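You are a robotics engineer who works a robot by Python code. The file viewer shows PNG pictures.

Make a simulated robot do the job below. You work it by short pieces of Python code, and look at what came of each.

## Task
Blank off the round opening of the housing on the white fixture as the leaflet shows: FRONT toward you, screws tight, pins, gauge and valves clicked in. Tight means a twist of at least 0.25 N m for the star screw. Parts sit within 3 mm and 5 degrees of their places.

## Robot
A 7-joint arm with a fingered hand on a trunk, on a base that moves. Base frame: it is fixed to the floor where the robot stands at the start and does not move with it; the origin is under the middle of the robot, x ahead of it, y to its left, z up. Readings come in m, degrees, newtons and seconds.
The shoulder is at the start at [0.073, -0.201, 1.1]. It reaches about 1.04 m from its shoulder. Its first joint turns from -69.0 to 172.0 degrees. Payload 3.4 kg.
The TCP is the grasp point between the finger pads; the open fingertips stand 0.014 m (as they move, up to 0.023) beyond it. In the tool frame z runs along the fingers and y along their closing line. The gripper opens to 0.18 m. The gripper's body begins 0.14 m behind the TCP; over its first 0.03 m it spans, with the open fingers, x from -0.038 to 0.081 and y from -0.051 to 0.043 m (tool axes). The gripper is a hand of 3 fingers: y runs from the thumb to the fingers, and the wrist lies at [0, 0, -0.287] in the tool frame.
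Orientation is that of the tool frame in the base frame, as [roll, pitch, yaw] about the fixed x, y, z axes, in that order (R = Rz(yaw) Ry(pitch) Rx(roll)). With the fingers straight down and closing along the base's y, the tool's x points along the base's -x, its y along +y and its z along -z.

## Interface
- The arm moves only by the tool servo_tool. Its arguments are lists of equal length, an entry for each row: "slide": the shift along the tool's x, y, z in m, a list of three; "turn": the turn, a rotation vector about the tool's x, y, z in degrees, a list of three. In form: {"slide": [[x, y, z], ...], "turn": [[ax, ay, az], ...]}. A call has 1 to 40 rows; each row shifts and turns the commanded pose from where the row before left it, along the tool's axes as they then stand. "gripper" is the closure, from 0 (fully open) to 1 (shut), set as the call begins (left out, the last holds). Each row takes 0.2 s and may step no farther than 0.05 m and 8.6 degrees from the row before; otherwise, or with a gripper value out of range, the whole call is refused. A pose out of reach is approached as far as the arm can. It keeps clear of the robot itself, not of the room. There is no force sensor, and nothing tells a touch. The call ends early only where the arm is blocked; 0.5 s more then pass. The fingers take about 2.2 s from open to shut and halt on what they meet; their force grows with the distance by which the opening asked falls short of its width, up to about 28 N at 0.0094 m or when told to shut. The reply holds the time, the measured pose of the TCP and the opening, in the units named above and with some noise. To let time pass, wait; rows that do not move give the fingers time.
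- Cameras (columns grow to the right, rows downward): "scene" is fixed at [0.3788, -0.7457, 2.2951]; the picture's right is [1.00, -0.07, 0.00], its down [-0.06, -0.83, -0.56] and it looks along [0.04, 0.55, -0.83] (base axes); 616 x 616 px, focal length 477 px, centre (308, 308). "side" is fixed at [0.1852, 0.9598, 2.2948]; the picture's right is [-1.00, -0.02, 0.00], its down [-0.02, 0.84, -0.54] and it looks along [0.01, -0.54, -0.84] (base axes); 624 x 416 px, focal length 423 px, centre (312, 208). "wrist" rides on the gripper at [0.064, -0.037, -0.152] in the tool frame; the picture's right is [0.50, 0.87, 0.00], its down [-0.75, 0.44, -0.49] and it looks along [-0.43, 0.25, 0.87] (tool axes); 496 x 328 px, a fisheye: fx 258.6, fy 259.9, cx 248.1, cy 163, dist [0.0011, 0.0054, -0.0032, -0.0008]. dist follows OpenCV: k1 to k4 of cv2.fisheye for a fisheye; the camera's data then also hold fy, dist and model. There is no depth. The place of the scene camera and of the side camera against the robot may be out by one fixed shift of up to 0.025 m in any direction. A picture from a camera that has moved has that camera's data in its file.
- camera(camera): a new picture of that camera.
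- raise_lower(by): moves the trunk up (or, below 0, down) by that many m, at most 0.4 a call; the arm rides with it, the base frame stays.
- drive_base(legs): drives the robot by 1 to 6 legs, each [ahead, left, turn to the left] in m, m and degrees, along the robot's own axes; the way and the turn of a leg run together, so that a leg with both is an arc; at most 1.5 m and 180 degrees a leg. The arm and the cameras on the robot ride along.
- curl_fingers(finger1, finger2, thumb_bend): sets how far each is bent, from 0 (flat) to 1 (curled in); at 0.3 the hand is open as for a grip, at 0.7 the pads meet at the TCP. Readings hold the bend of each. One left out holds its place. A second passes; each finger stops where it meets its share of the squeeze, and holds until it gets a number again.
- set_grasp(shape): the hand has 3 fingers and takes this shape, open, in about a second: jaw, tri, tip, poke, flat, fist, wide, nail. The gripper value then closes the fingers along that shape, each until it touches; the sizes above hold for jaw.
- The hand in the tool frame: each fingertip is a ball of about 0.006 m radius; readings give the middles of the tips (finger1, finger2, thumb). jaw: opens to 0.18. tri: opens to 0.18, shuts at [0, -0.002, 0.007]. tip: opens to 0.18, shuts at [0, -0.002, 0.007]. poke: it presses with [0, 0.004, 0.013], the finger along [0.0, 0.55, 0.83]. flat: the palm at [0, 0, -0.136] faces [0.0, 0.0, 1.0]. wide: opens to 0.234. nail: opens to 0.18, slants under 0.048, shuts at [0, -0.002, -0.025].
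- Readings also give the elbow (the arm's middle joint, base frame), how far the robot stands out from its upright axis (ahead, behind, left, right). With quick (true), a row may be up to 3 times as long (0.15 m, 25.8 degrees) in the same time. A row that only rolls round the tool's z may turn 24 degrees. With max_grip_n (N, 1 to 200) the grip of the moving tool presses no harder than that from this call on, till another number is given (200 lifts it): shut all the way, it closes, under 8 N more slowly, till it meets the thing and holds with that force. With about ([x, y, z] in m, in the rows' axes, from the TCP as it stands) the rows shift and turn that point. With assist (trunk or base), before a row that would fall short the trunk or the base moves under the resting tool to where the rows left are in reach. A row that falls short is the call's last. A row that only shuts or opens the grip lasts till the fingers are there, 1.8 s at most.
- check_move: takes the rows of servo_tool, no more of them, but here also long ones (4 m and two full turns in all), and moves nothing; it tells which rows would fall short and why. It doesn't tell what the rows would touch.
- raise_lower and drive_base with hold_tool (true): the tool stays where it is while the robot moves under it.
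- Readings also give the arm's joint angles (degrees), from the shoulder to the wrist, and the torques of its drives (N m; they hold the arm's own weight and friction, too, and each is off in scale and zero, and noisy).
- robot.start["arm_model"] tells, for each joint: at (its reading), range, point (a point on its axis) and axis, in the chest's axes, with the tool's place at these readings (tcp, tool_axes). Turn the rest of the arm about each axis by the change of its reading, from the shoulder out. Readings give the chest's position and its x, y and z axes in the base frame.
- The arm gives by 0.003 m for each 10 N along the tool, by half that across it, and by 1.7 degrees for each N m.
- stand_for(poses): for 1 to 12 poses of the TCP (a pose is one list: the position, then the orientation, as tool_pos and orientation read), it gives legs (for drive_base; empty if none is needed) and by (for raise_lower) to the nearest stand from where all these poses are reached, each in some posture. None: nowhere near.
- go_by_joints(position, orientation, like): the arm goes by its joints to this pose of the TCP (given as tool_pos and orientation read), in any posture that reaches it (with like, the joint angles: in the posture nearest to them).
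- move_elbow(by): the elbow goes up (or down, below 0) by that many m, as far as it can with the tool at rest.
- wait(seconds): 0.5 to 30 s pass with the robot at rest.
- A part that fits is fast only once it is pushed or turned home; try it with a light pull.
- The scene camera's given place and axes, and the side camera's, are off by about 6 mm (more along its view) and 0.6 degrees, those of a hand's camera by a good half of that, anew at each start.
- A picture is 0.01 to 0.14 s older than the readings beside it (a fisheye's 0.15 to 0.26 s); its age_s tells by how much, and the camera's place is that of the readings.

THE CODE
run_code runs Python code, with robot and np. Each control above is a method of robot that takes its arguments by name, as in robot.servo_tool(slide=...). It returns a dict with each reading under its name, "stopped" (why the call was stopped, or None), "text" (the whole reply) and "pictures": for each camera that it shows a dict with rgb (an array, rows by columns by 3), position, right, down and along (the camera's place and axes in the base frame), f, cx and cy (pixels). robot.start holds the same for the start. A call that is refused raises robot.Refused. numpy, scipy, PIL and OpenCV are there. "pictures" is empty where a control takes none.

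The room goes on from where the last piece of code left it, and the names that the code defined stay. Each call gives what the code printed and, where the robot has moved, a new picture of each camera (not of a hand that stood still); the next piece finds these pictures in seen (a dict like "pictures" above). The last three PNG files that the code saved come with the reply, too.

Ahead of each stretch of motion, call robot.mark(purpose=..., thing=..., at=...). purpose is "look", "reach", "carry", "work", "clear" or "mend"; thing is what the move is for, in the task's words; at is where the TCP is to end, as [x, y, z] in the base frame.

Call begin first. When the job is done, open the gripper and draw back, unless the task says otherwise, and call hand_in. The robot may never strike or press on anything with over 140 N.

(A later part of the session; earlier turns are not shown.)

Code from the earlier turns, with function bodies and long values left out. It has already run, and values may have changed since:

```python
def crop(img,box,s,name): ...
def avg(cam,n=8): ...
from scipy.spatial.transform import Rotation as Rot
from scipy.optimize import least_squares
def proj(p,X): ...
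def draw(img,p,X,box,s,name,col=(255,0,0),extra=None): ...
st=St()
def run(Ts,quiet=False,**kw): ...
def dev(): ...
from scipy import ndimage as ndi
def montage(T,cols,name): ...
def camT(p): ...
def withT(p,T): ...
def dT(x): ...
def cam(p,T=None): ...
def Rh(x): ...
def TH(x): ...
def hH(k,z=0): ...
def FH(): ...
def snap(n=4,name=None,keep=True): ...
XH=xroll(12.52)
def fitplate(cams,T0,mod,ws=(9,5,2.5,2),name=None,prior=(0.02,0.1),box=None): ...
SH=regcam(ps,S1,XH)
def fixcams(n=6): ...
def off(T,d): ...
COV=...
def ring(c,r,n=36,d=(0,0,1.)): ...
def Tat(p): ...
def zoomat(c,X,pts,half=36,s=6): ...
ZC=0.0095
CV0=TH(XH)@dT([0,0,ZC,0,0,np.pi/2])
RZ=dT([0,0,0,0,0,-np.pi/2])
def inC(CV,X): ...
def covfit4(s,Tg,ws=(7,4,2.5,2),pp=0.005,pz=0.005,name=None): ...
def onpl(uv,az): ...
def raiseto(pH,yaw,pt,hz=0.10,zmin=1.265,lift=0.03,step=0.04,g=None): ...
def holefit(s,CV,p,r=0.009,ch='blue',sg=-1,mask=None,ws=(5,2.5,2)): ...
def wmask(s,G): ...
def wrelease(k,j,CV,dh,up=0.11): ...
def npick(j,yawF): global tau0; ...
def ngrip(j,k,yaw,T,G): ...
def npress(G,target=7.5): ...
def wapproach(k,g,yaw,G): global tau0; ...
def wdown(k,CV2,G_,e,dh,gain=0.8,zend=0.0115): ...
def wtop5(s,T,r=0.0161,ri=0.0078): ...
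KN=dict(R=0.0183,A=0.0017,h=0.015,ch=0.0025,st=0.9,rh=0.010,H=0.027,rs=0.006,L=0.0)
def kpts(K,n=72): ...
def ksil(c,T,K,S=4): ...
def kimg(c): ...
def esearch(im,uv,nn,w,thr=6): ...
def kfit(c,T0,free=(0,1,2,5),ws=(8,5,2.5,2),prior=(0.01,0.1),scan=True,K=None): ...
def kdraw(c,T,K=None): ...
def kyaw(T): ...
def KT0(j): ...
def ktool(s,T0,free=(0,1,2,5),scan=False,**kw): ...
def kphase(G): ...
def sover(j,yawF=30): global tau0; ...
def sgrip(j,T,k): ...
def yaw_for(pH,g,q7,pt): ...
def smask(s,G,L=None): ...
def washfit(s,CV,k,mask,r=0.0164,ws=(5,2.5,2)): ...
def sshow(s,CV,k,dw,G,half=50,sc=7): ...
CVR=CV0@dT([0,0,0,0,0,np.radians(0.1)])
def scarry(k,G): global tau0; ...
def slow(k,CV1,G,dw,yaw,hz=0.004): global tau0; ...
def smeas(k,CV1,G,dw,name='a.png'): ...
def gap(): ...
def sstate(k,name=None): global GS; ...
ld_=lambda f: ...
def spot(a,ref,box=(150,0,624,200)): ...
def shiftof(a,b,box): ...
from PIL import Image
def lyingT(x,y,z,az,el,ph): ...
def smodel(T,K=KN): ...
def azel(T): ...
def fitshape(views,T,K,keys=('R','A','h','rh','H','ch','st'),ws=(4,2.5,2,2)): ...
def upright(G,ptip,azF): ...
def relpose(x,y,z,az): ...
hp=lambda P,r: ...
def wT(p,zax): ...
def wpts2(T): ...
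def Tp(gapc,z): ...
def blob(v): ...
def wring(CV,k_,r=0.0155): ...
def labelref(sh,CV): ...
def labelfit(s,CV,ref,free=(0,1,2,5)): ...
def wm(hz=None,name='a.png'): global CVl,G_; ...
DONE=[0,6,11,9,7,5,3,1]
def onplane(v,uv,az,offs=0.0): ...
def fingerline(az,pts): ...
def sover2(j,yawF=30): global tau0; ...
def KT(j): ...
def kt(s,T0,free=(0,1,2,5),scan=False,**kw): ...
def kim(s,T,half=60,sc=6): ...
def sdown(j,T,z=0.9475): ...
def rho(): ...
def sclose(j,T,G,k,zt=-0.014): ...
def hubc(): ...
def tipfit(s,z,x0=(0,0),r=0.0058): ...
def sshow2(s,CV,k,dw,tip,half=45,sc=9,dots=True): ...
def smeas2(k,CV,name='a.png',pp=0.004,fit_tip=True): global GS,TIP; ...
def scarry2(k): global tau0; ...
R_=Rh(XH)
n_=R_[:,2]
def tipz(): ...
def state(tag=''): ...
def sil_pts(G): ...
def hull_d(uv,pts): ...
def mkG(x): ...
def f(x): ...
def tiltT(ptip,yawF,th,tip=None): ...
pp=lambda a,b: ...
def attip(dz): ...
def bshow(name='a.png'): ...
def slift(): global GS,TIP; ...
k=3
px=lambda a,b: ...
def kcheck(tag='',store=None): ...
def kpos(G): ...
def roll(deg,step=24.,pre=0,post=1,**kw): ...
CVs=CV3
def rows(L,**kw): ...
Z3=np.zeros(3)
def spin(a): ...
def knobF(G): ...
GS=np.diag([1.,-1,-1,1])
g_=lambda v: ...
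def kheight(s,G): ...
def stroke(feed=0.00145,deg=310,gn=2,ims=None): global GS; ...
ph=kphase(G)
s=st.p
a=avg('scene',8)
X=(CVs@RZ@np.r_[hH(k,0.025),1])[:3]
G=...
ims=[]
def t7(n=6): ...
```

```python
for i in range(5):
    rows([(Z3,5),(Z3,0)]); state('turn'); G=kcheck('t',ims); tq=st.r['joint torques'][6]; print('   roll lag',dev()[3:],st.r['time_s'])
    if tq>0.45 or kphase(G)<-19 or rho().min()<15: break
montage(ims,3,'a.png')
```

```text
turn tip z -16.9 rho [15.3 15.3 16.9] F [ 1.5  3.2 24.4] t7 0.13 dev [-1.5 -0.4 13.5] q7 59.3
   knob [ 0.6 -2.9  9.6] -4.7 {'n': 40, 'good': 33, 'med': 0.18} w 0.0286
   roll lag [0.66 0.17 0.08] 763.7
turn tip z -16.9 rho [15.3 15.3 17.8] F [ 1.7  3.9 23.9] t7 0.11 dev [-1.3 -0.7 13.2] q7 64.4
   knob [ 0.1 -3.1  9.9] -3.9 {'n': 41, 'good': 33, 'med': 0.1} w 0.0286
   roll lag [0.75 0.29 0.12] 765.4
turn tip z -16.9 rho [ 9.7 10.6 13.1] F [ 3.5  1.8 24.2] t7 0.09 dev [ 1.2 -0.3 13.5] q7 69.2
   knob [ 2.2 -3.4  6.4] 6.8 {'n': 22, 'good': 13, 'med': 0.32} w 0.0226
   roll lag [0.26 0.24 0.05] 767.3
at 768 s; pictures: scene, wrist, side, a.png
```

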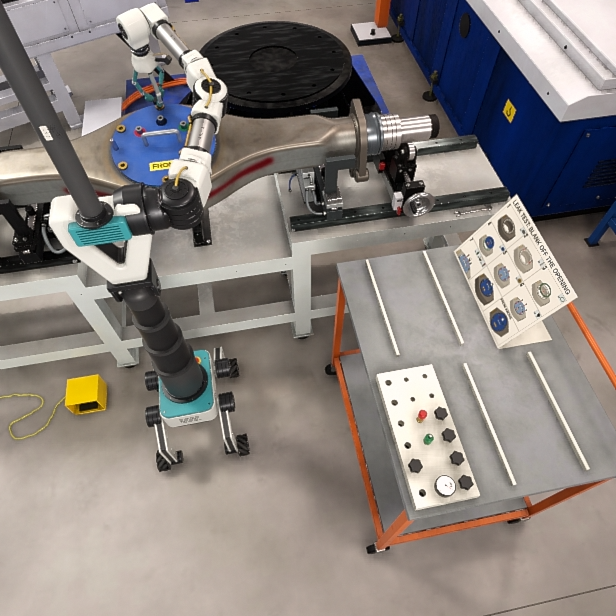

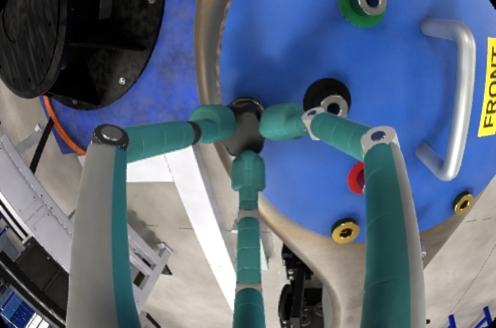

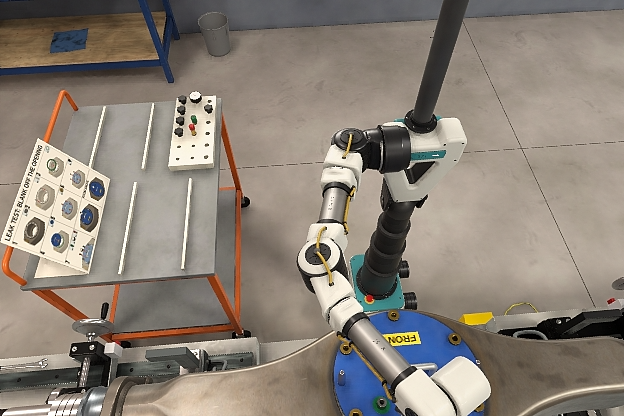

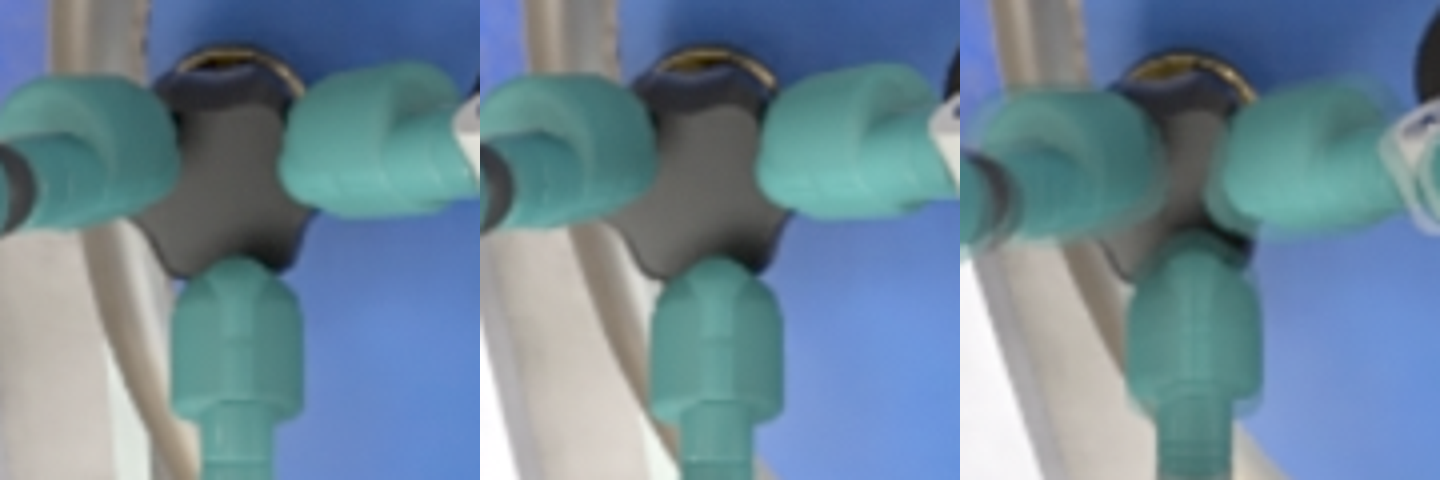

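```python
ims=[]
rows([(Z3,0),(Z3,0),([0,0,0.001],-5),(Z3,-5),(Z3,0)],gripper=0.74,max_grip_n=200); state('open'); GS[:3,3]=[0,0,-0.003]; G=kcheck('open',ims); print(st.r['time_s'],knobF(G))
```

```text
open tip z -15.9 rho [30.4 29.7 30.1] F [ 0.1  0.7 -0.5] t7 0.0 dev [-0.2  0.2  1.2] q7 60.0
   knob [-2.4 -3.9  0.6] 3.4 {'n': 117, 'good': 100, 'med': 0.17} w 0.0463
773.0 [ 0.6372  4.2361 24.4756]
at 773 s; pictures: scene, wrist, side
```

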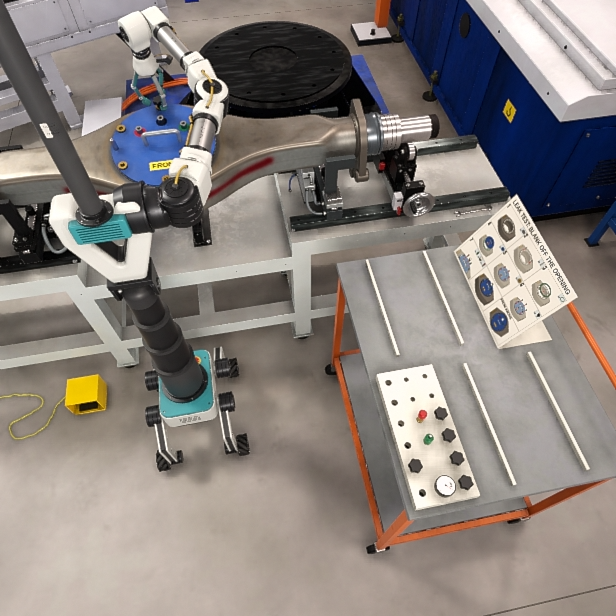

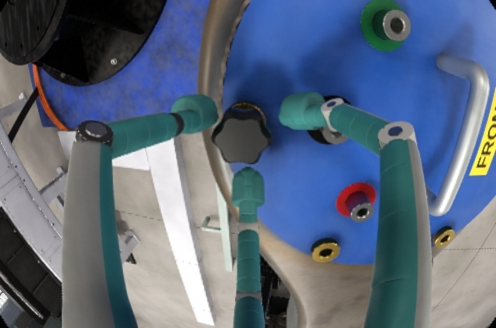

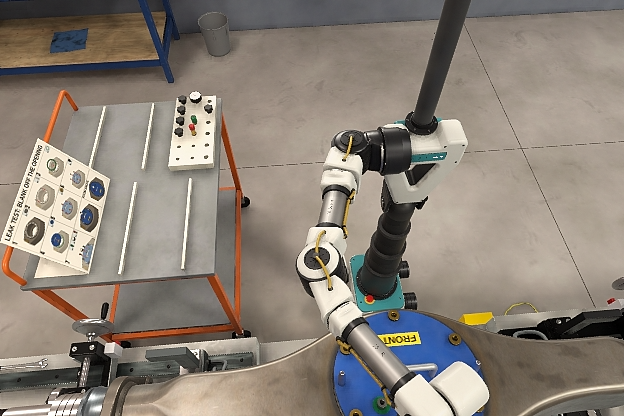

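```python
print(XH,ZC,CV0.round(4),CVR.round(4),RZ, COV.keys())
s=snap(4,'roll check'); c=cam(s)
covfit4.skip=DONE; CV4=covfit4(s,CVs,pp=0.01,pz=0.0003)
```

```text
[-0.0593  0.7223  1.1644  0.2185  0.      0.    ] 0.0095 [[-0.1134 -0.9932  0.0252 -0.0591]
 [ 0.9696 -0.1162 -0.2153  0.7203]
 [ 0.2168  0.      0.9762  1.1737]
 [ 0.      0.      0.      1.    ]] [[-0.1151 -0.993   0.0252 -0.0591]
 [ 0.9694 -0.1178 -0.2153  0.7203]
 [ 0.2168 -0.0004  0.9762  1.1737]
 [ 0.      0.      0.      1.    ]] [[ 0.  1.  0.  0.]
 [-1.  0. -0.  0.]
 [-0.  0.  1.  0.]
 [ 0.  0.  0.  1.]] dict_keys(['ch', 'circles'])
  cover [ 0.6 -4.9  6.4] turn 0.1 n [69] med 0.23
at 773 s; pictures: none, as the robot has not moved
```

```python
modr=dict(ch='blue',circles=[cc for cc in COV['circles'] if cc[1]>0.1]); print(modr)
fc=fixcams(6)
def rep(T):
    d=np.linalg.inv(CVR)@T; print('   vs CVR',np.round(d[:3,3]*1000,1),np.round(Rot.from_matrix(d[:3,:3]).as_rotvec(degrees=True),2),'tilt',np.degrees(np.arccos(T[2,2])).round(2))
vb=[v for v in st.views if v['name']=='k low'][-1]
for nm,cs in (('fixed',fc),('wrist now',[c]),('wrist before',[cam(vb)]),('all',fc+[c])):
    print(nm); T=fitplate(cs,CVR,modr); rep(T)
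CVn=T
P=ring([0,0,0],modr['circles'][0][1],90); 
montage([draw(fc[0]['rgb'],fc[0],P@CVR[:3,:3].T+CVR[:3,3],(100,90,230,200),7,None),draw(fc[0]['rgb'],fc[0],P@CVn[:3,:3].T+CVn[:3,3],(100,90,230,200),7,None)],2,'a.png')
```

```text
{'ch': 'blue', 'circles': [((0, 0, 0), 0.185, 1, 240)]}
fixed
  plate: n [65, 54] med px 0.13
   vs CVR [-1.5 -0.8 -0.7] [1.28 0.64 0.01] tilt 11.95
wrist now
  plate: n [71] med px 0.05
   vs CVR [2.5 0.8 0.8] [0.31 1.66 0.01] tilt 10.86
wrist before
  plate: n [74] med px 0.03
   vs CVR [-0.4  1.8  0.2] [ 0.18 -0.07  0.  ] tilt 12.59
all
  plate: n [63, 53, 69] med px 0.21
   vs CVR [ 2.3 -0.   1. ] [ 0.5   1.53 -0.04] tilt 11.0
at 773 s; pictures: a.png
```

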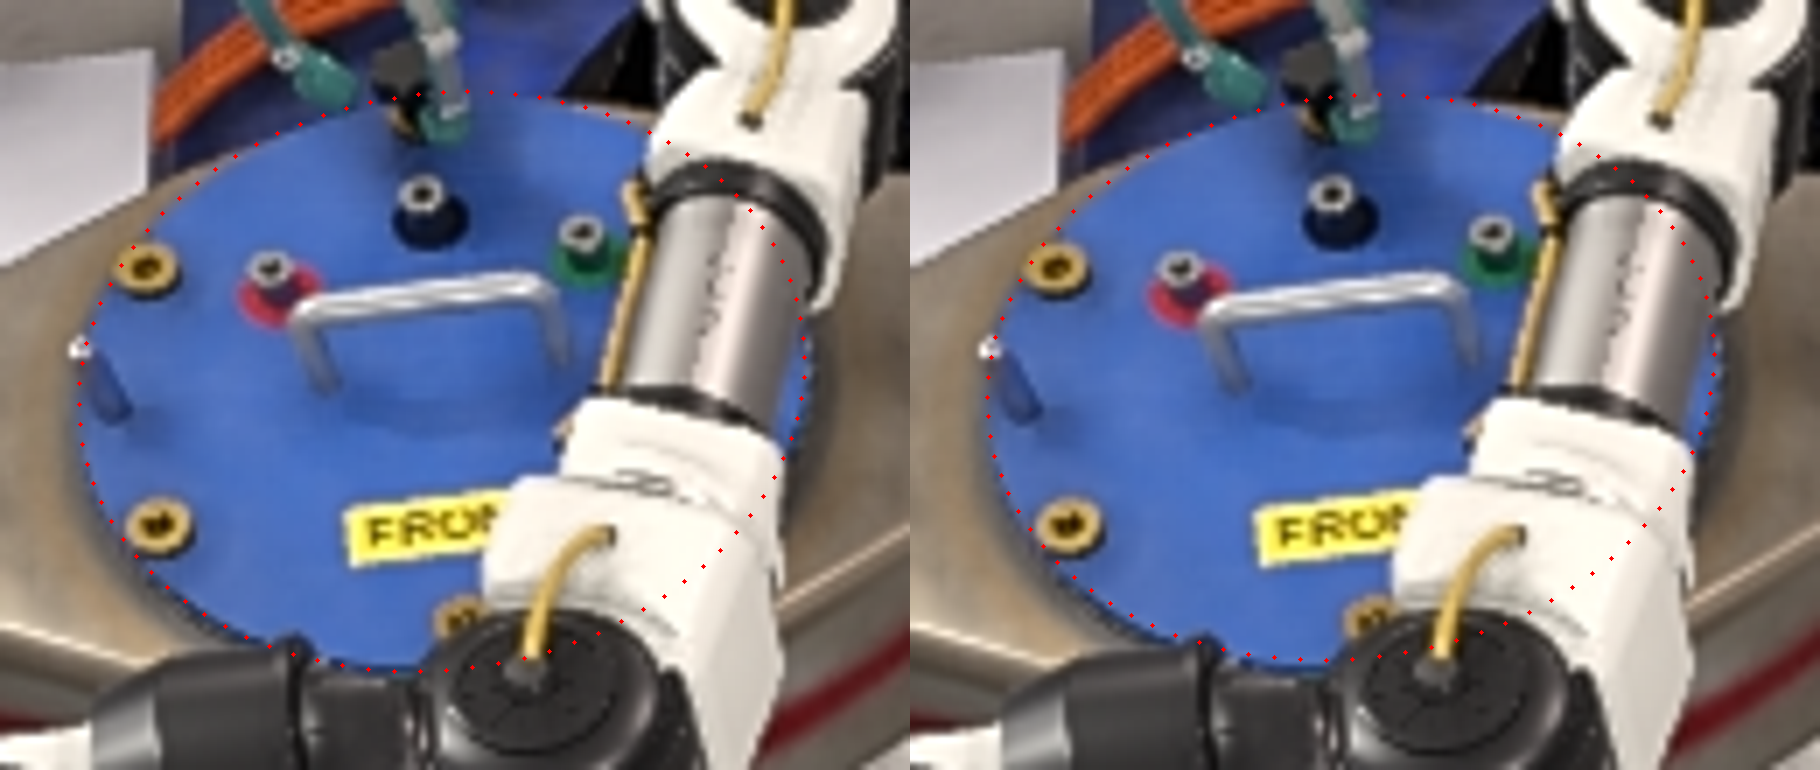

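```python
a2=avg('scene',10); A=a['rgb'].astype(np.float32).mean(-1); B=a2['rgb'].astype(np.float32).mean(-1)
def psh(A,B,box):
    x0,y0,x1,y1=box; yy,xx=np.mgrid[y0:y1,x0:x1]; A=ndi.gaussian_filter(A,0.7); B=ndi.gaussian_filter(B,0.7); V=A[y0:y1,x0:x1].ravel()
    def f(d):
        W=ndi.map_coordinates(B,[yy.ravel()+d[1],xx.ravel()+d[0]],order=3); M=np.c_[V,np.ones(len(V))]; return W-M@np.linalg.lstsq(M,W,rcond=None)[0]
    return least_squares(f,[0.01,0.01],diff_step=None,x_scale=1).x.round(2)
boxes={'label':(147,160,168,173),'washer7':(115,158,130,172),'washer5':(114,122,128,135),'red sock':(131,124,143,138),'stripe L':(62,182,100,202),'chalk':(140,202,162,214),'axle end':(385,112,440,140),'table':(440,195,500,225)}
for n_b,b_ in boxes.items(): print(n_b,psh(A,B,b_))
for P_ in (hH(7,0.008),hH(5,0.008),[0,-0.1,0]):
    print('expected for the wrist fit',(proj(fc[0],(CVn@RZ@np.r_[P_,1])[:3])-proj(fc[0],(CVR@RZ@np.r_[P_,1])[:3])).round(2))
print(s['rd']['time_s'],s['age_s'] if 'age_s' in s else s.keys(),s['rd']['chest axes'],vb['rd']['chest axes'],s['rd']['robot x, y, heading'],vb['rd']['robot x, y, heading'],dev())
```

```text
label [-0.01 -0.08]
washer7 [-0.11 -1.03]
washer5 [0. 0.]
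red sock [0.01 0.01]
stripe L [ 0.02 -0.01]
chalk [ 0.03 -0.  ]
axle end [0.01 0.  ]
table [ 0.01 -0.  ]
expected for the wrist fit [[-0.44 -1.43]]
expected for the wrist fit [[ 0.01 -0.57]]
expected for the wrist fit [[-0.31 -1.19]]
773.0 0.183 [[-0.1275, 0.9918, -0.0051], [-0.9918, -0.1275, 0.0035], [0.0028, 0.0055, 1.0]] [[-0.1275, 0.9918, -0.005], [-0.9918, -0.1275, 0.0035], [0.0029, 0.0054, 1.0]] [-0.1085, 0.1294, 97.4] [-0.1085, 0.1294, 97.4] [-0.23 -0.09  1.25 -0.24  0.34 -0.22]
at 773 s; pictures: none, as the robot has not moved
```

```python
A=a['rgb'].astype(float).mean(-1); B=a2['rgb'].astype(float).mean(-1)
for n_b,b_ in boxes.items(): print(n_b,psh(A,B,b_))
```

```text
label [-0.29 -1.06]
washer7 [-0.3  -1.17]
washer5 [ 0.08 -0.2 ]
red sock [ 0.05 -0.47]
stripe L [ 0.05 -0.08]
chalk [ 0.05 -0.03]
axle end [ 0.01 -0.  ]
table [ 0.   -0.01]
at 773 s; pictures: none, as the robot has not moved
```

```python
D_=np.clip(128+(B-A)*4,0,255).astype(np.uint8); 
montage([np.array(Image.fromarray(np.dstack([D_]*3)[70:240,40:300]).resize((1560,1020),Image.BICUBIC))],1,'a.png')
b2=avg('side',10); crop(b2['rgb'],(300,290,520,416),7,'b.png')
```

```text
at 773 s; pictures: a.png, b.png
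```

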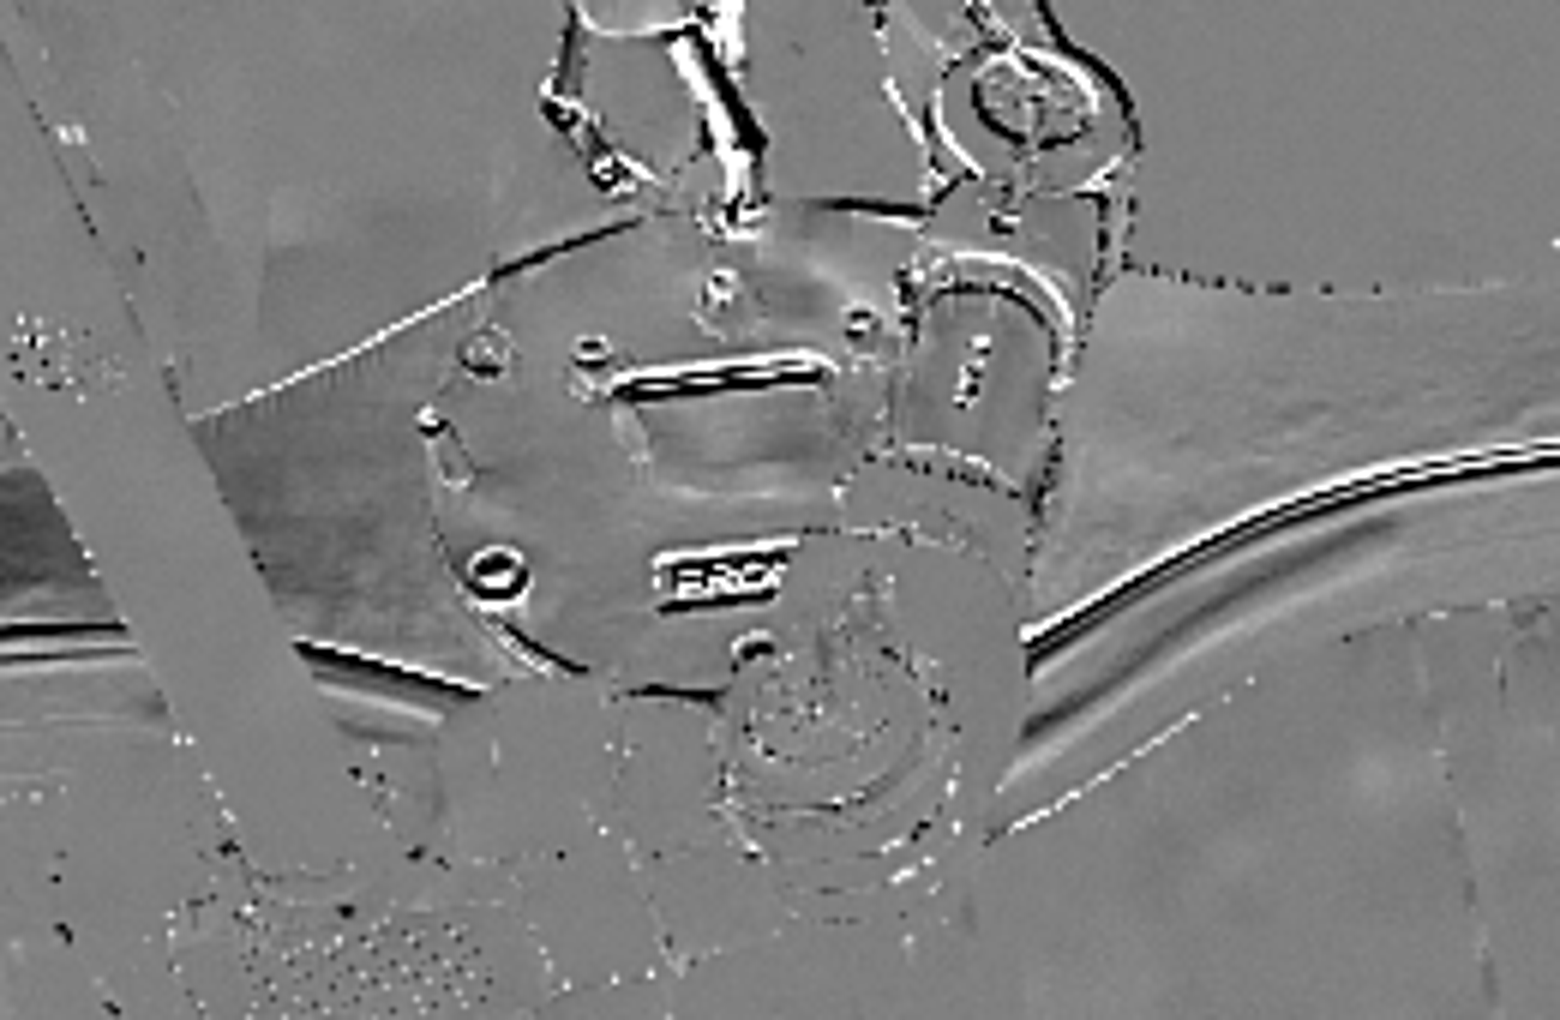

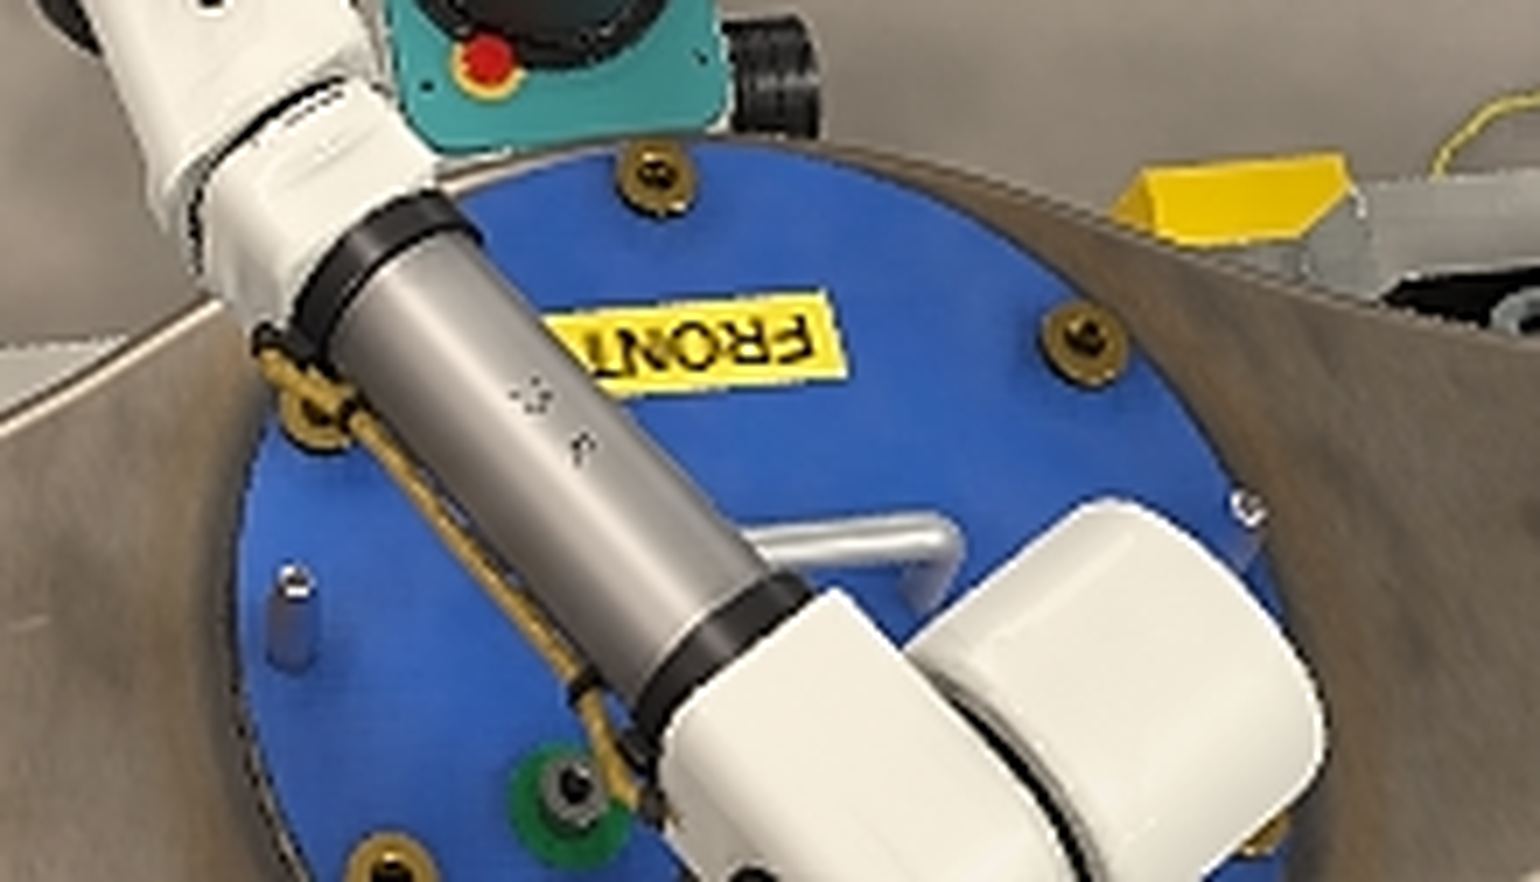

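```python
def reroll(deg):
    global XH,CV0,CVR,CVs,R_,n_
    Tf=TH(XH); Dm=Tf@Tat([0,0,-0.067])@dT([0,0,0,np.radians(deg),0,0])@Tat([0,0,0.067])@np.linalg.inv(Tf)
    Tn=Dm@Tf; XH=np.r_[Tn[:3,3],XH[3]+np.radians(deg),0,0]; CV0=Dm@CV0; CVR=Dm@CVR; CVs=Dm@CVs; R_=Rh(XH); n_=R_[:,2]; return Dm
XH_old=XH.copy(); Dm=reroll(-1.7); print(XH); CV4=covfit4(s,CVs,pp=0.005,pz=0.0003)
T,G=kt(s,s['T']@GS); print((inC(CV4,T[:3,3])-hH(k,0.008))*1000)
Tg=st.T.copy(); Tg[:3,:3]=Dm[:3,:3]@Tg[:3,:3]; Tg=Tg@dT([0,0,0,0,0,np.radians(kphase(G))]); Tg[:3,3]=T[:3,3]-Tg[:3,:3]@[0,0.0003,-0.002]; ims=[]
run([Tg]*3,quiet=True); CVs=CV4; GS[:3,3]=[0,0,-0.002]; tau0=np.array(st.r['joint torques']); G=kcheck('open',ims)
rows([(Z3,0)]*4,gripper=0.83); state('shut'); print(st.r['grip_width'],st.r['fingertips'],st.r['time_s']); G=kcheck('shut',ims); montage(ims,2,'a.png')
```

```text
[-0.0596  0.7243  1.1648  0.1888  0.      0.    ]
  cover [0.2 1.  1.4] turn 0.1 n [70] med 0.07
[-0.4027  0.3393 27.7557]
   knob [ 0.  -0.3 -3. ] -0.2 {'n': 108, 'good': 87, 'med': 0.17} w 0.0463
shut tip z -15.2 rho [19.6 20.2 19.2] F [ 1.5  1.8 12.8] t7 0.03 dev [ 0.1 -0.7  3.8] q7 61.0
0.0325 [[0.0168, 0.0101, 0.006], [-0.0177, 0.0098, 0.0065], [-0.0003, -0.0192, 0.006]] 775.7
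   knob [-0.8 -0.   1.8] -0.2 {'n': 60, 'good': 50, 'med': 0.16} w 0.0325
at 776 s; pictures: scene, wrist, side, a.png
```

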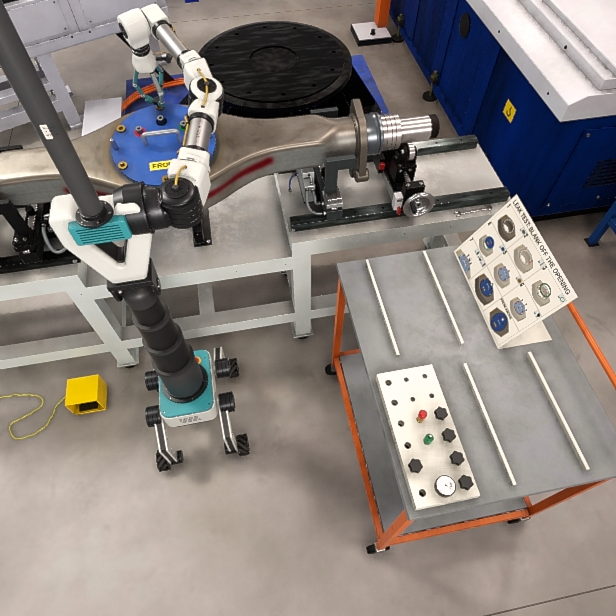

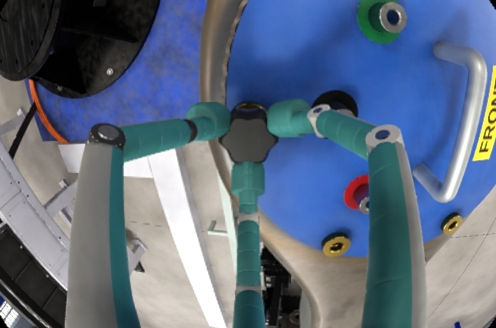

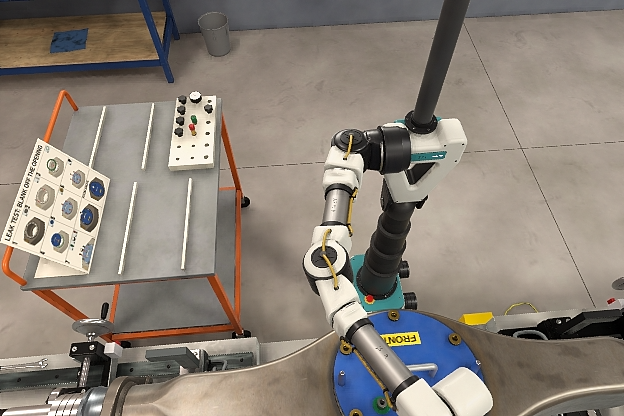

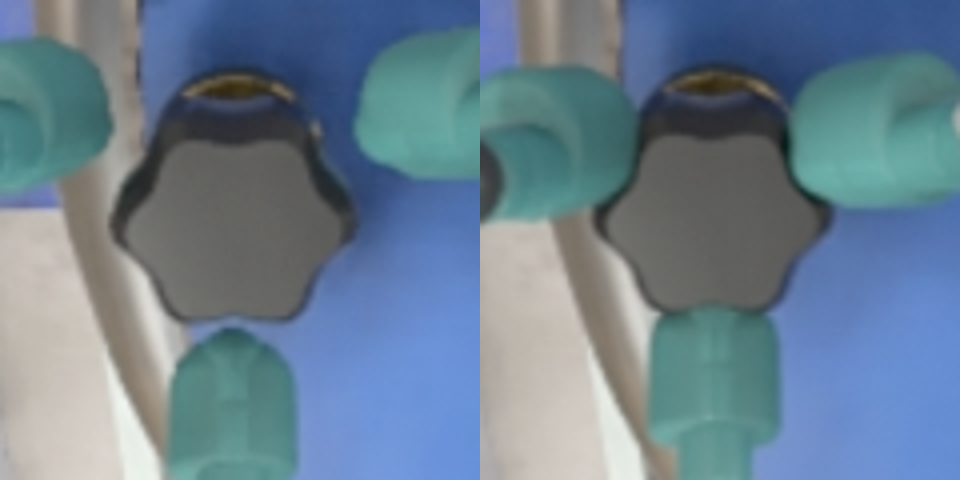

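```python
ims=[]; GS[:3,3]=[-0.0005,0,0.002]
for i in range(5):
    rows([(Z3,6),(Z3,0)]); state('turn'); G=kcheck('t',ims); tq=st.r['joint torques'][6]; print('   roll lag',(R_.T@dev()[3:]).round(2),st.r['time_s'])
    if tq>0.45 or kphase(G)<-19 or rho().min()<17 or FH()[2]>17: break
montage(ims,3,'a.png')
```

```text
turn tip z -15.2 rho [21.4 20.2 19.9] F [ 0.5  2.7 11.3] t7 0.05 dev [-0.2 -0.3  3.3] q7 67.0
   knob [ 0.6 -0.  -0.2] -6.6 {'n': 60, 'good': 53, 'med': 0.14} w 0.0312
   roll lag [ 0.22  0.14 -0.23] 780.5
turn tip z -15.2 rho [21.4 20.2 21.4] F [-1.3  5.2  9.4] t7 0.13 dev [ 0.  -1.   1.7] q7 72.9
   knob [  4.8  -6.9 -17.1] -5.1 {'n': 47, 'good': 25, 'med': 0.35} w 0.0304
   roll lag [-0.09 -0.02 -0.2 ] 782.5
turn tip z -15.2 rho [22.9 21.1 21.4] F [-1.9  6.5  9.3] t7 0.15 dev [-0.   0.4  2.8] q7 78.9
   knob [ 2.1 -1.8 -9.2] -1.1 {'n': 60, 'good': 26, 'med': 0.57} w 0.0301
   roll lag [ 0.29  0.14 -0.03] 784.3
turn tip z -15.2 rho [20.9 19.  20. ] F [-2.1  9.  11.5] t7 0.22 dev [-0.8 -0.1  3.8] q7 84.5
   knob [ 3.8 -2.3 -7.2] -13.1 {'n': 58, 'good': 29, 'med': 0.49} w 0.0308
   roll lag [0.07 0.17 0.03] 786.3
turn tip z -15.2 rho [23.2 18.1 20. ] F [-0.5  6.1 12.6] t7 0.23 dev [-0.4  0.8  4.3] q7 90.6
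   knob [1.7 0.  0.7] -22.5 {'n': 61, 'good': 46, 'med': 0.29} w 0.0308
   roll lag [0.35 0.   0.17] 788.2
at 789 s; pictures: scene, wrist, side, a.png
```

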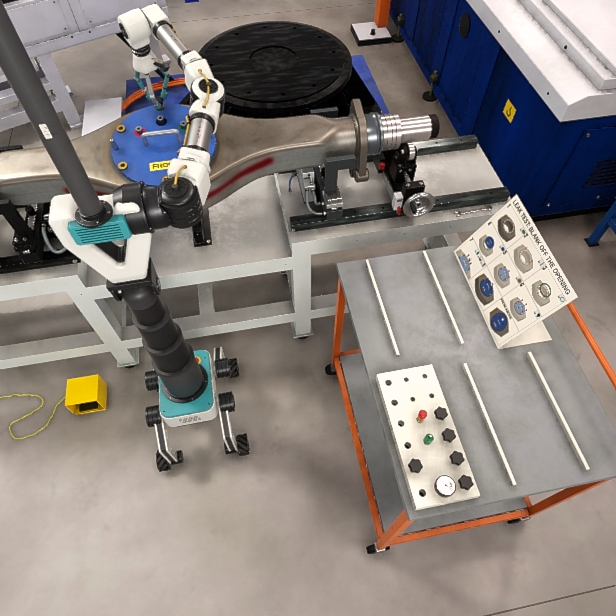

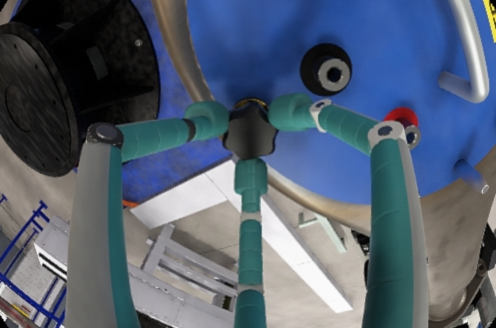

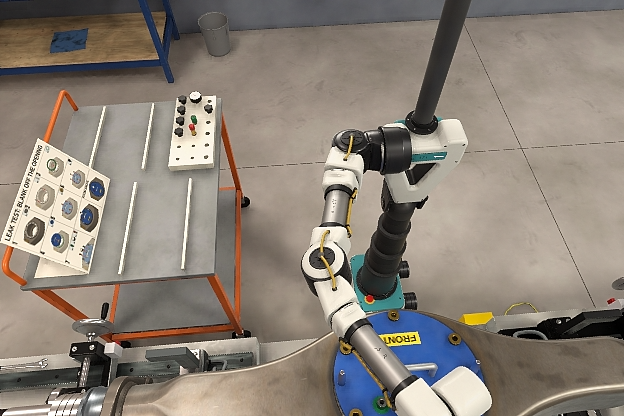

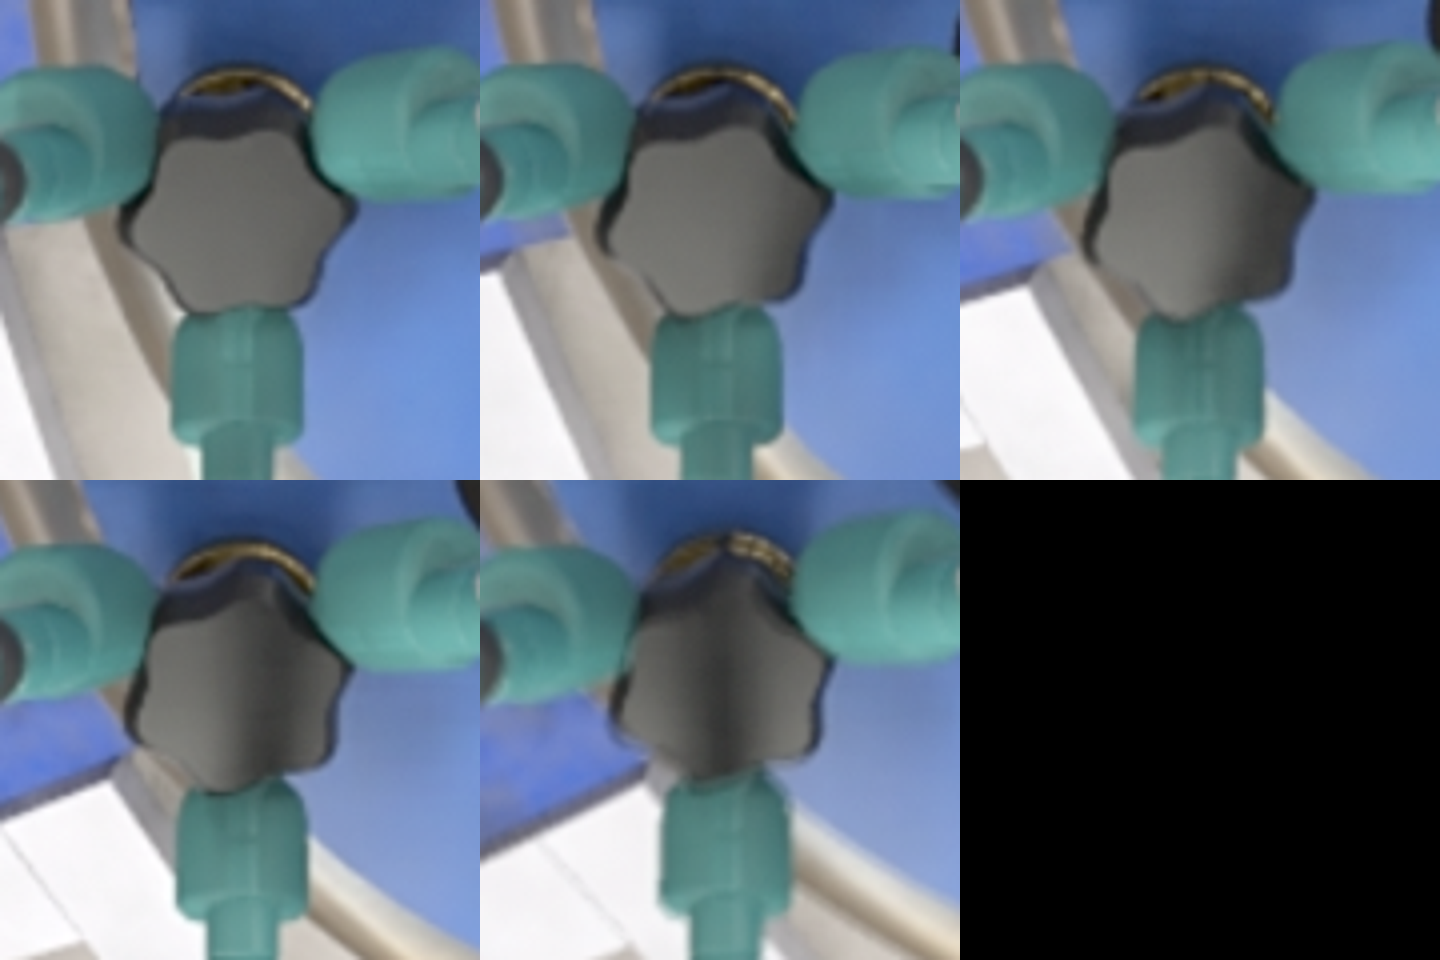

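```python
ims=[]
rows([(Z3,-8),(Z3,-8),(Z3,-7),(Z3,0),(Z3,0)],gripper=0.72); state('open'); GS[:3,3]=[0,0,-0.003]; G=kcheck('open',ims); print(st.r['time_s'],knobF(G)); s=st.p
T=fitplate([cam(s)],CVR,modr); rep(T)
```

```text
open tip z -15.2 rho [31.1 31.4 31. ] F [0.  0.  0.1] t7 -0.01 dev [-1.   1.5  0.1] q7 67.8
   knob [ 1.7  0.6 -4.5] 4.2 {'n': 116, 'good': 102, 'med': 0.16} w 0.0493
793.2 [ 0.6937 -0.9753 30.2735]
  plate: n [64] med px 0.05
   vs CVR [-0.8 -0.8  0.7] [ 0.18 -0.89 -0.01] tilt 11.71
at 793 s; pictures: scene, wrist, side
```

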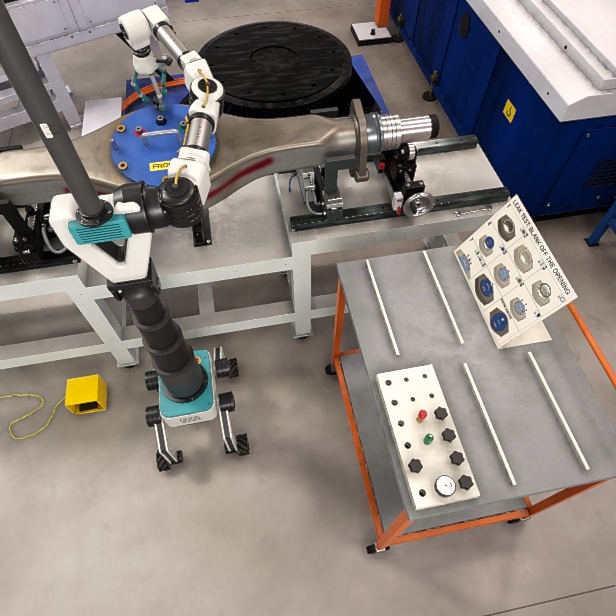

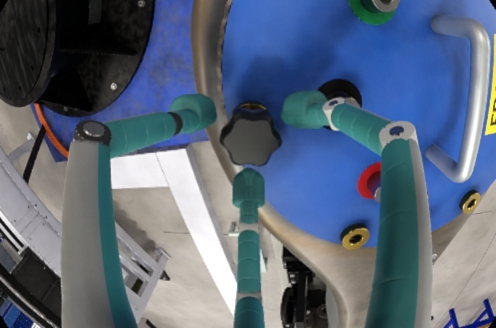

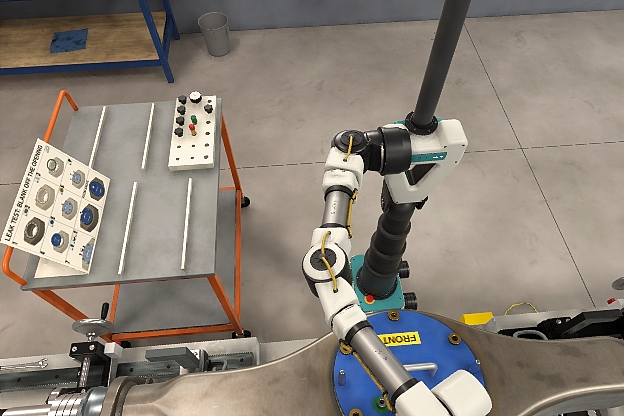

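```python
Dm=reroll(0.9); T,G=kt(s,s['T']@G)
Tg=st.T.copy(); Tg[:3,:3]=Dm[:3,:3]@Tg[:3,:3]; Tg=Tg@dT([0,0,0,0,0,np.radians(kphase(G))]); Tg[:3,3]=T[:3,3]-Tg[:3,:3]@[0,0.0003,-0.0125]; ims=[]
run([off(Tg,n_*0.004),Tg,Tg,Tg],quiet=True); GS[:3,3]=[0,0,-0.0125]; state('low'); tau0=np.array(st.r['joint torques']); G=kcheck('open',ims)
rows([(Z3,0)]*4,gripper=0.87); state('shut'); print(st.r['grip_width'],st.r['fingertips'],st.r['time_s']); G=kcheck('shut',ims); montage(ims,2,'a.png')
```

```text
low tip z -25.8 rho [31.1 31.4 32.5] F [0.6 0.1 0.6] t7 0.07 dev [ 1.  -0.9  2. ] q7 73.4
   knob [ -1.1   0.9 -10.4] 0.1 {'n': 94, 'good': 75, 'med': 0.2} w 0.0497
shut tip z -25.8 rho [18.8 17.3 17. ] F [-1.2 -0.1 -7.1] t7 0.06 dev [ 0.9 -0.1 -2. ] q7 73.7
0.0218 [[0.016, 0.0098, 0.0072], [-0.0149, 0.0087, 0.0077], [0.0001, -0.017, 0.0085]] 796.2
   knob [  7.2  -5.4 -32.3] -3.5 {'n': 39, 'good': 24, 'med': 0.33} w 0.0218
at 797 s; pictures: scene, wrist, side, a.png
```

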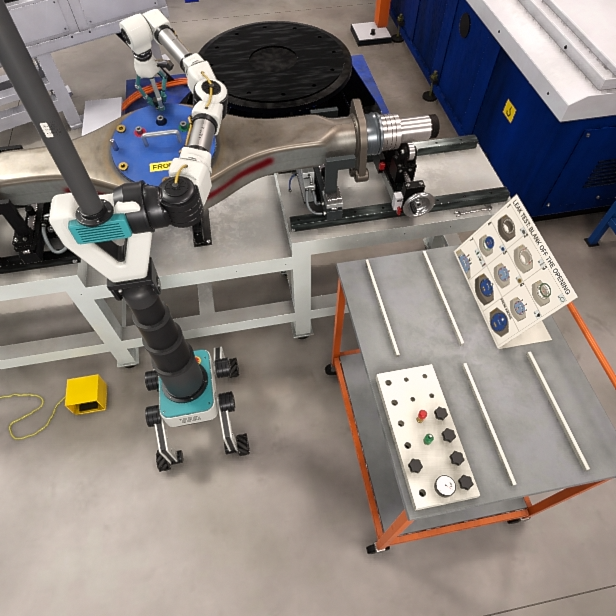

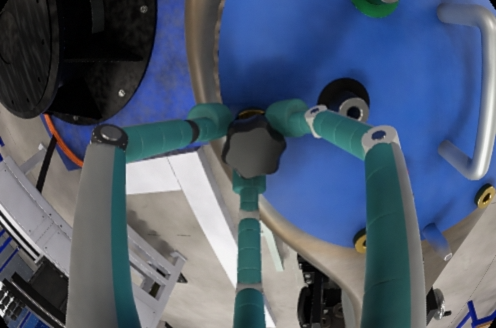

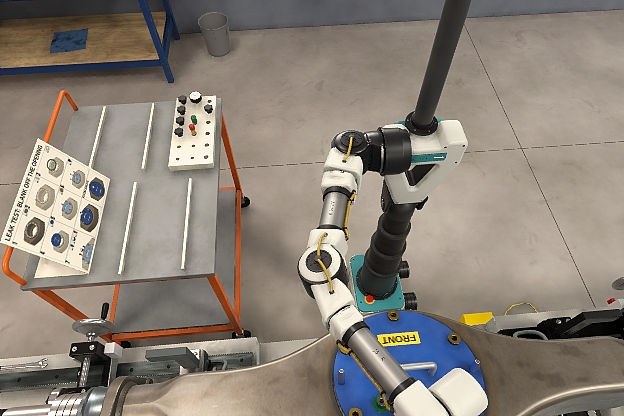

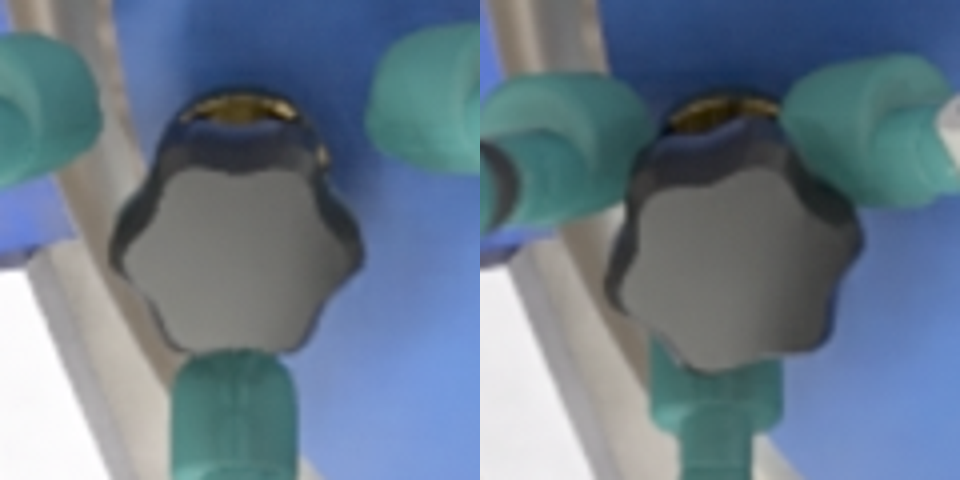

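```python
def kang(z,store=None,tag='a'):
    s=snap(2,'k '+tag); G0=np.diag([1.,-1,-1,1]); G0[:3,3]=[0,0.0005,z]; T,G=kt(s,s['T']@G0,free=(0,1,5),scan=True)
    I=np.clip((s['rgb']/255.)**0.7*255,0,255).astype(np.uint8); im=draw(I,cam(s),kdraw(cam(s),T,KN)[::2],(190,85,310,205),4,None)
    if store is not None: store.append(im)
    ph=kphase(G); print('   phase',round(ph,1),'knob angle',round((st.r['joint angles'][6]+ph)%60,1),'xy',np.round(G[:2,3]*1000,1),kfit.info); return G
ims=[]; G=kang(-0.015,ims)
for i in range(5):
    rows([(Z3,8),(Z3,0)]); state('turn'); G=kang(-0.015,ims); tq=st.r['joint torques'][6]
    if tq>0.5 or abs(FH()[2])>17: break
montage(ims,3,'a.png')
```

```text
phase -8.8 knob angle 4.9 xy [-0.   3.2] {'n': 70, 'good': 48, 'med': 0.33}
turn tip z -25.8 rho [17.3 16.7 16.9] F [-0.7  0.2 -7.9] t7 0.13 dev [-1.1  0.5 -2.3] q7 81.5
   phase -20.4 knob angle 1.1 xy [0.5 3.1] {'n': 54, 'good': 40, 'med': 0.36}
turn tip z -25.8 rho [18.6 16.8 17.6] F [-1.6  3.  -8.2] t7 0.07 dev [ 0.7  0.6 -2.2] q7 89.6
   phase -28.4 knob angle 1.2 xy [1.  3.6] {'n': 73, 'good': 47, 'med': 0.45}
turn tip z -25.8 rho [18.5 16.9 16.9] F [-1.5  4.5 -8.7] t7 0.22 dev [ 0.7  2.1 -1.7] q7 97.9
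   phase 27.5 knob angle 5.4 xy [2.1 3.4] {'n': 78, 'good': 45, 'med': 0.46}
turn tip z -25.8 rho [18.5 16.9 16.9] F [-0.3  2.8 -9.1] t7 0.19 dev [ 0.5  1.1 -1.9] q7 105.8
   phase 27.1 knob angle 12.9 xy [2.1 3. ] {'n': 70, 'good': 48, 'med': 0.35}
turn tip z -25.8 rho [18.8 17.4 19.2] F [-0.3  0.2 -6.9] t7 0.07 dev [ 0.4  1.4 -2.8] q7 113.5
   phase 27.9 knob angle 21.4 xy [2. 3.] {'n': 82, 'good': 52, 'med': 0.42}
at 810 s; pictures: scene, wrist, side, a.png
```

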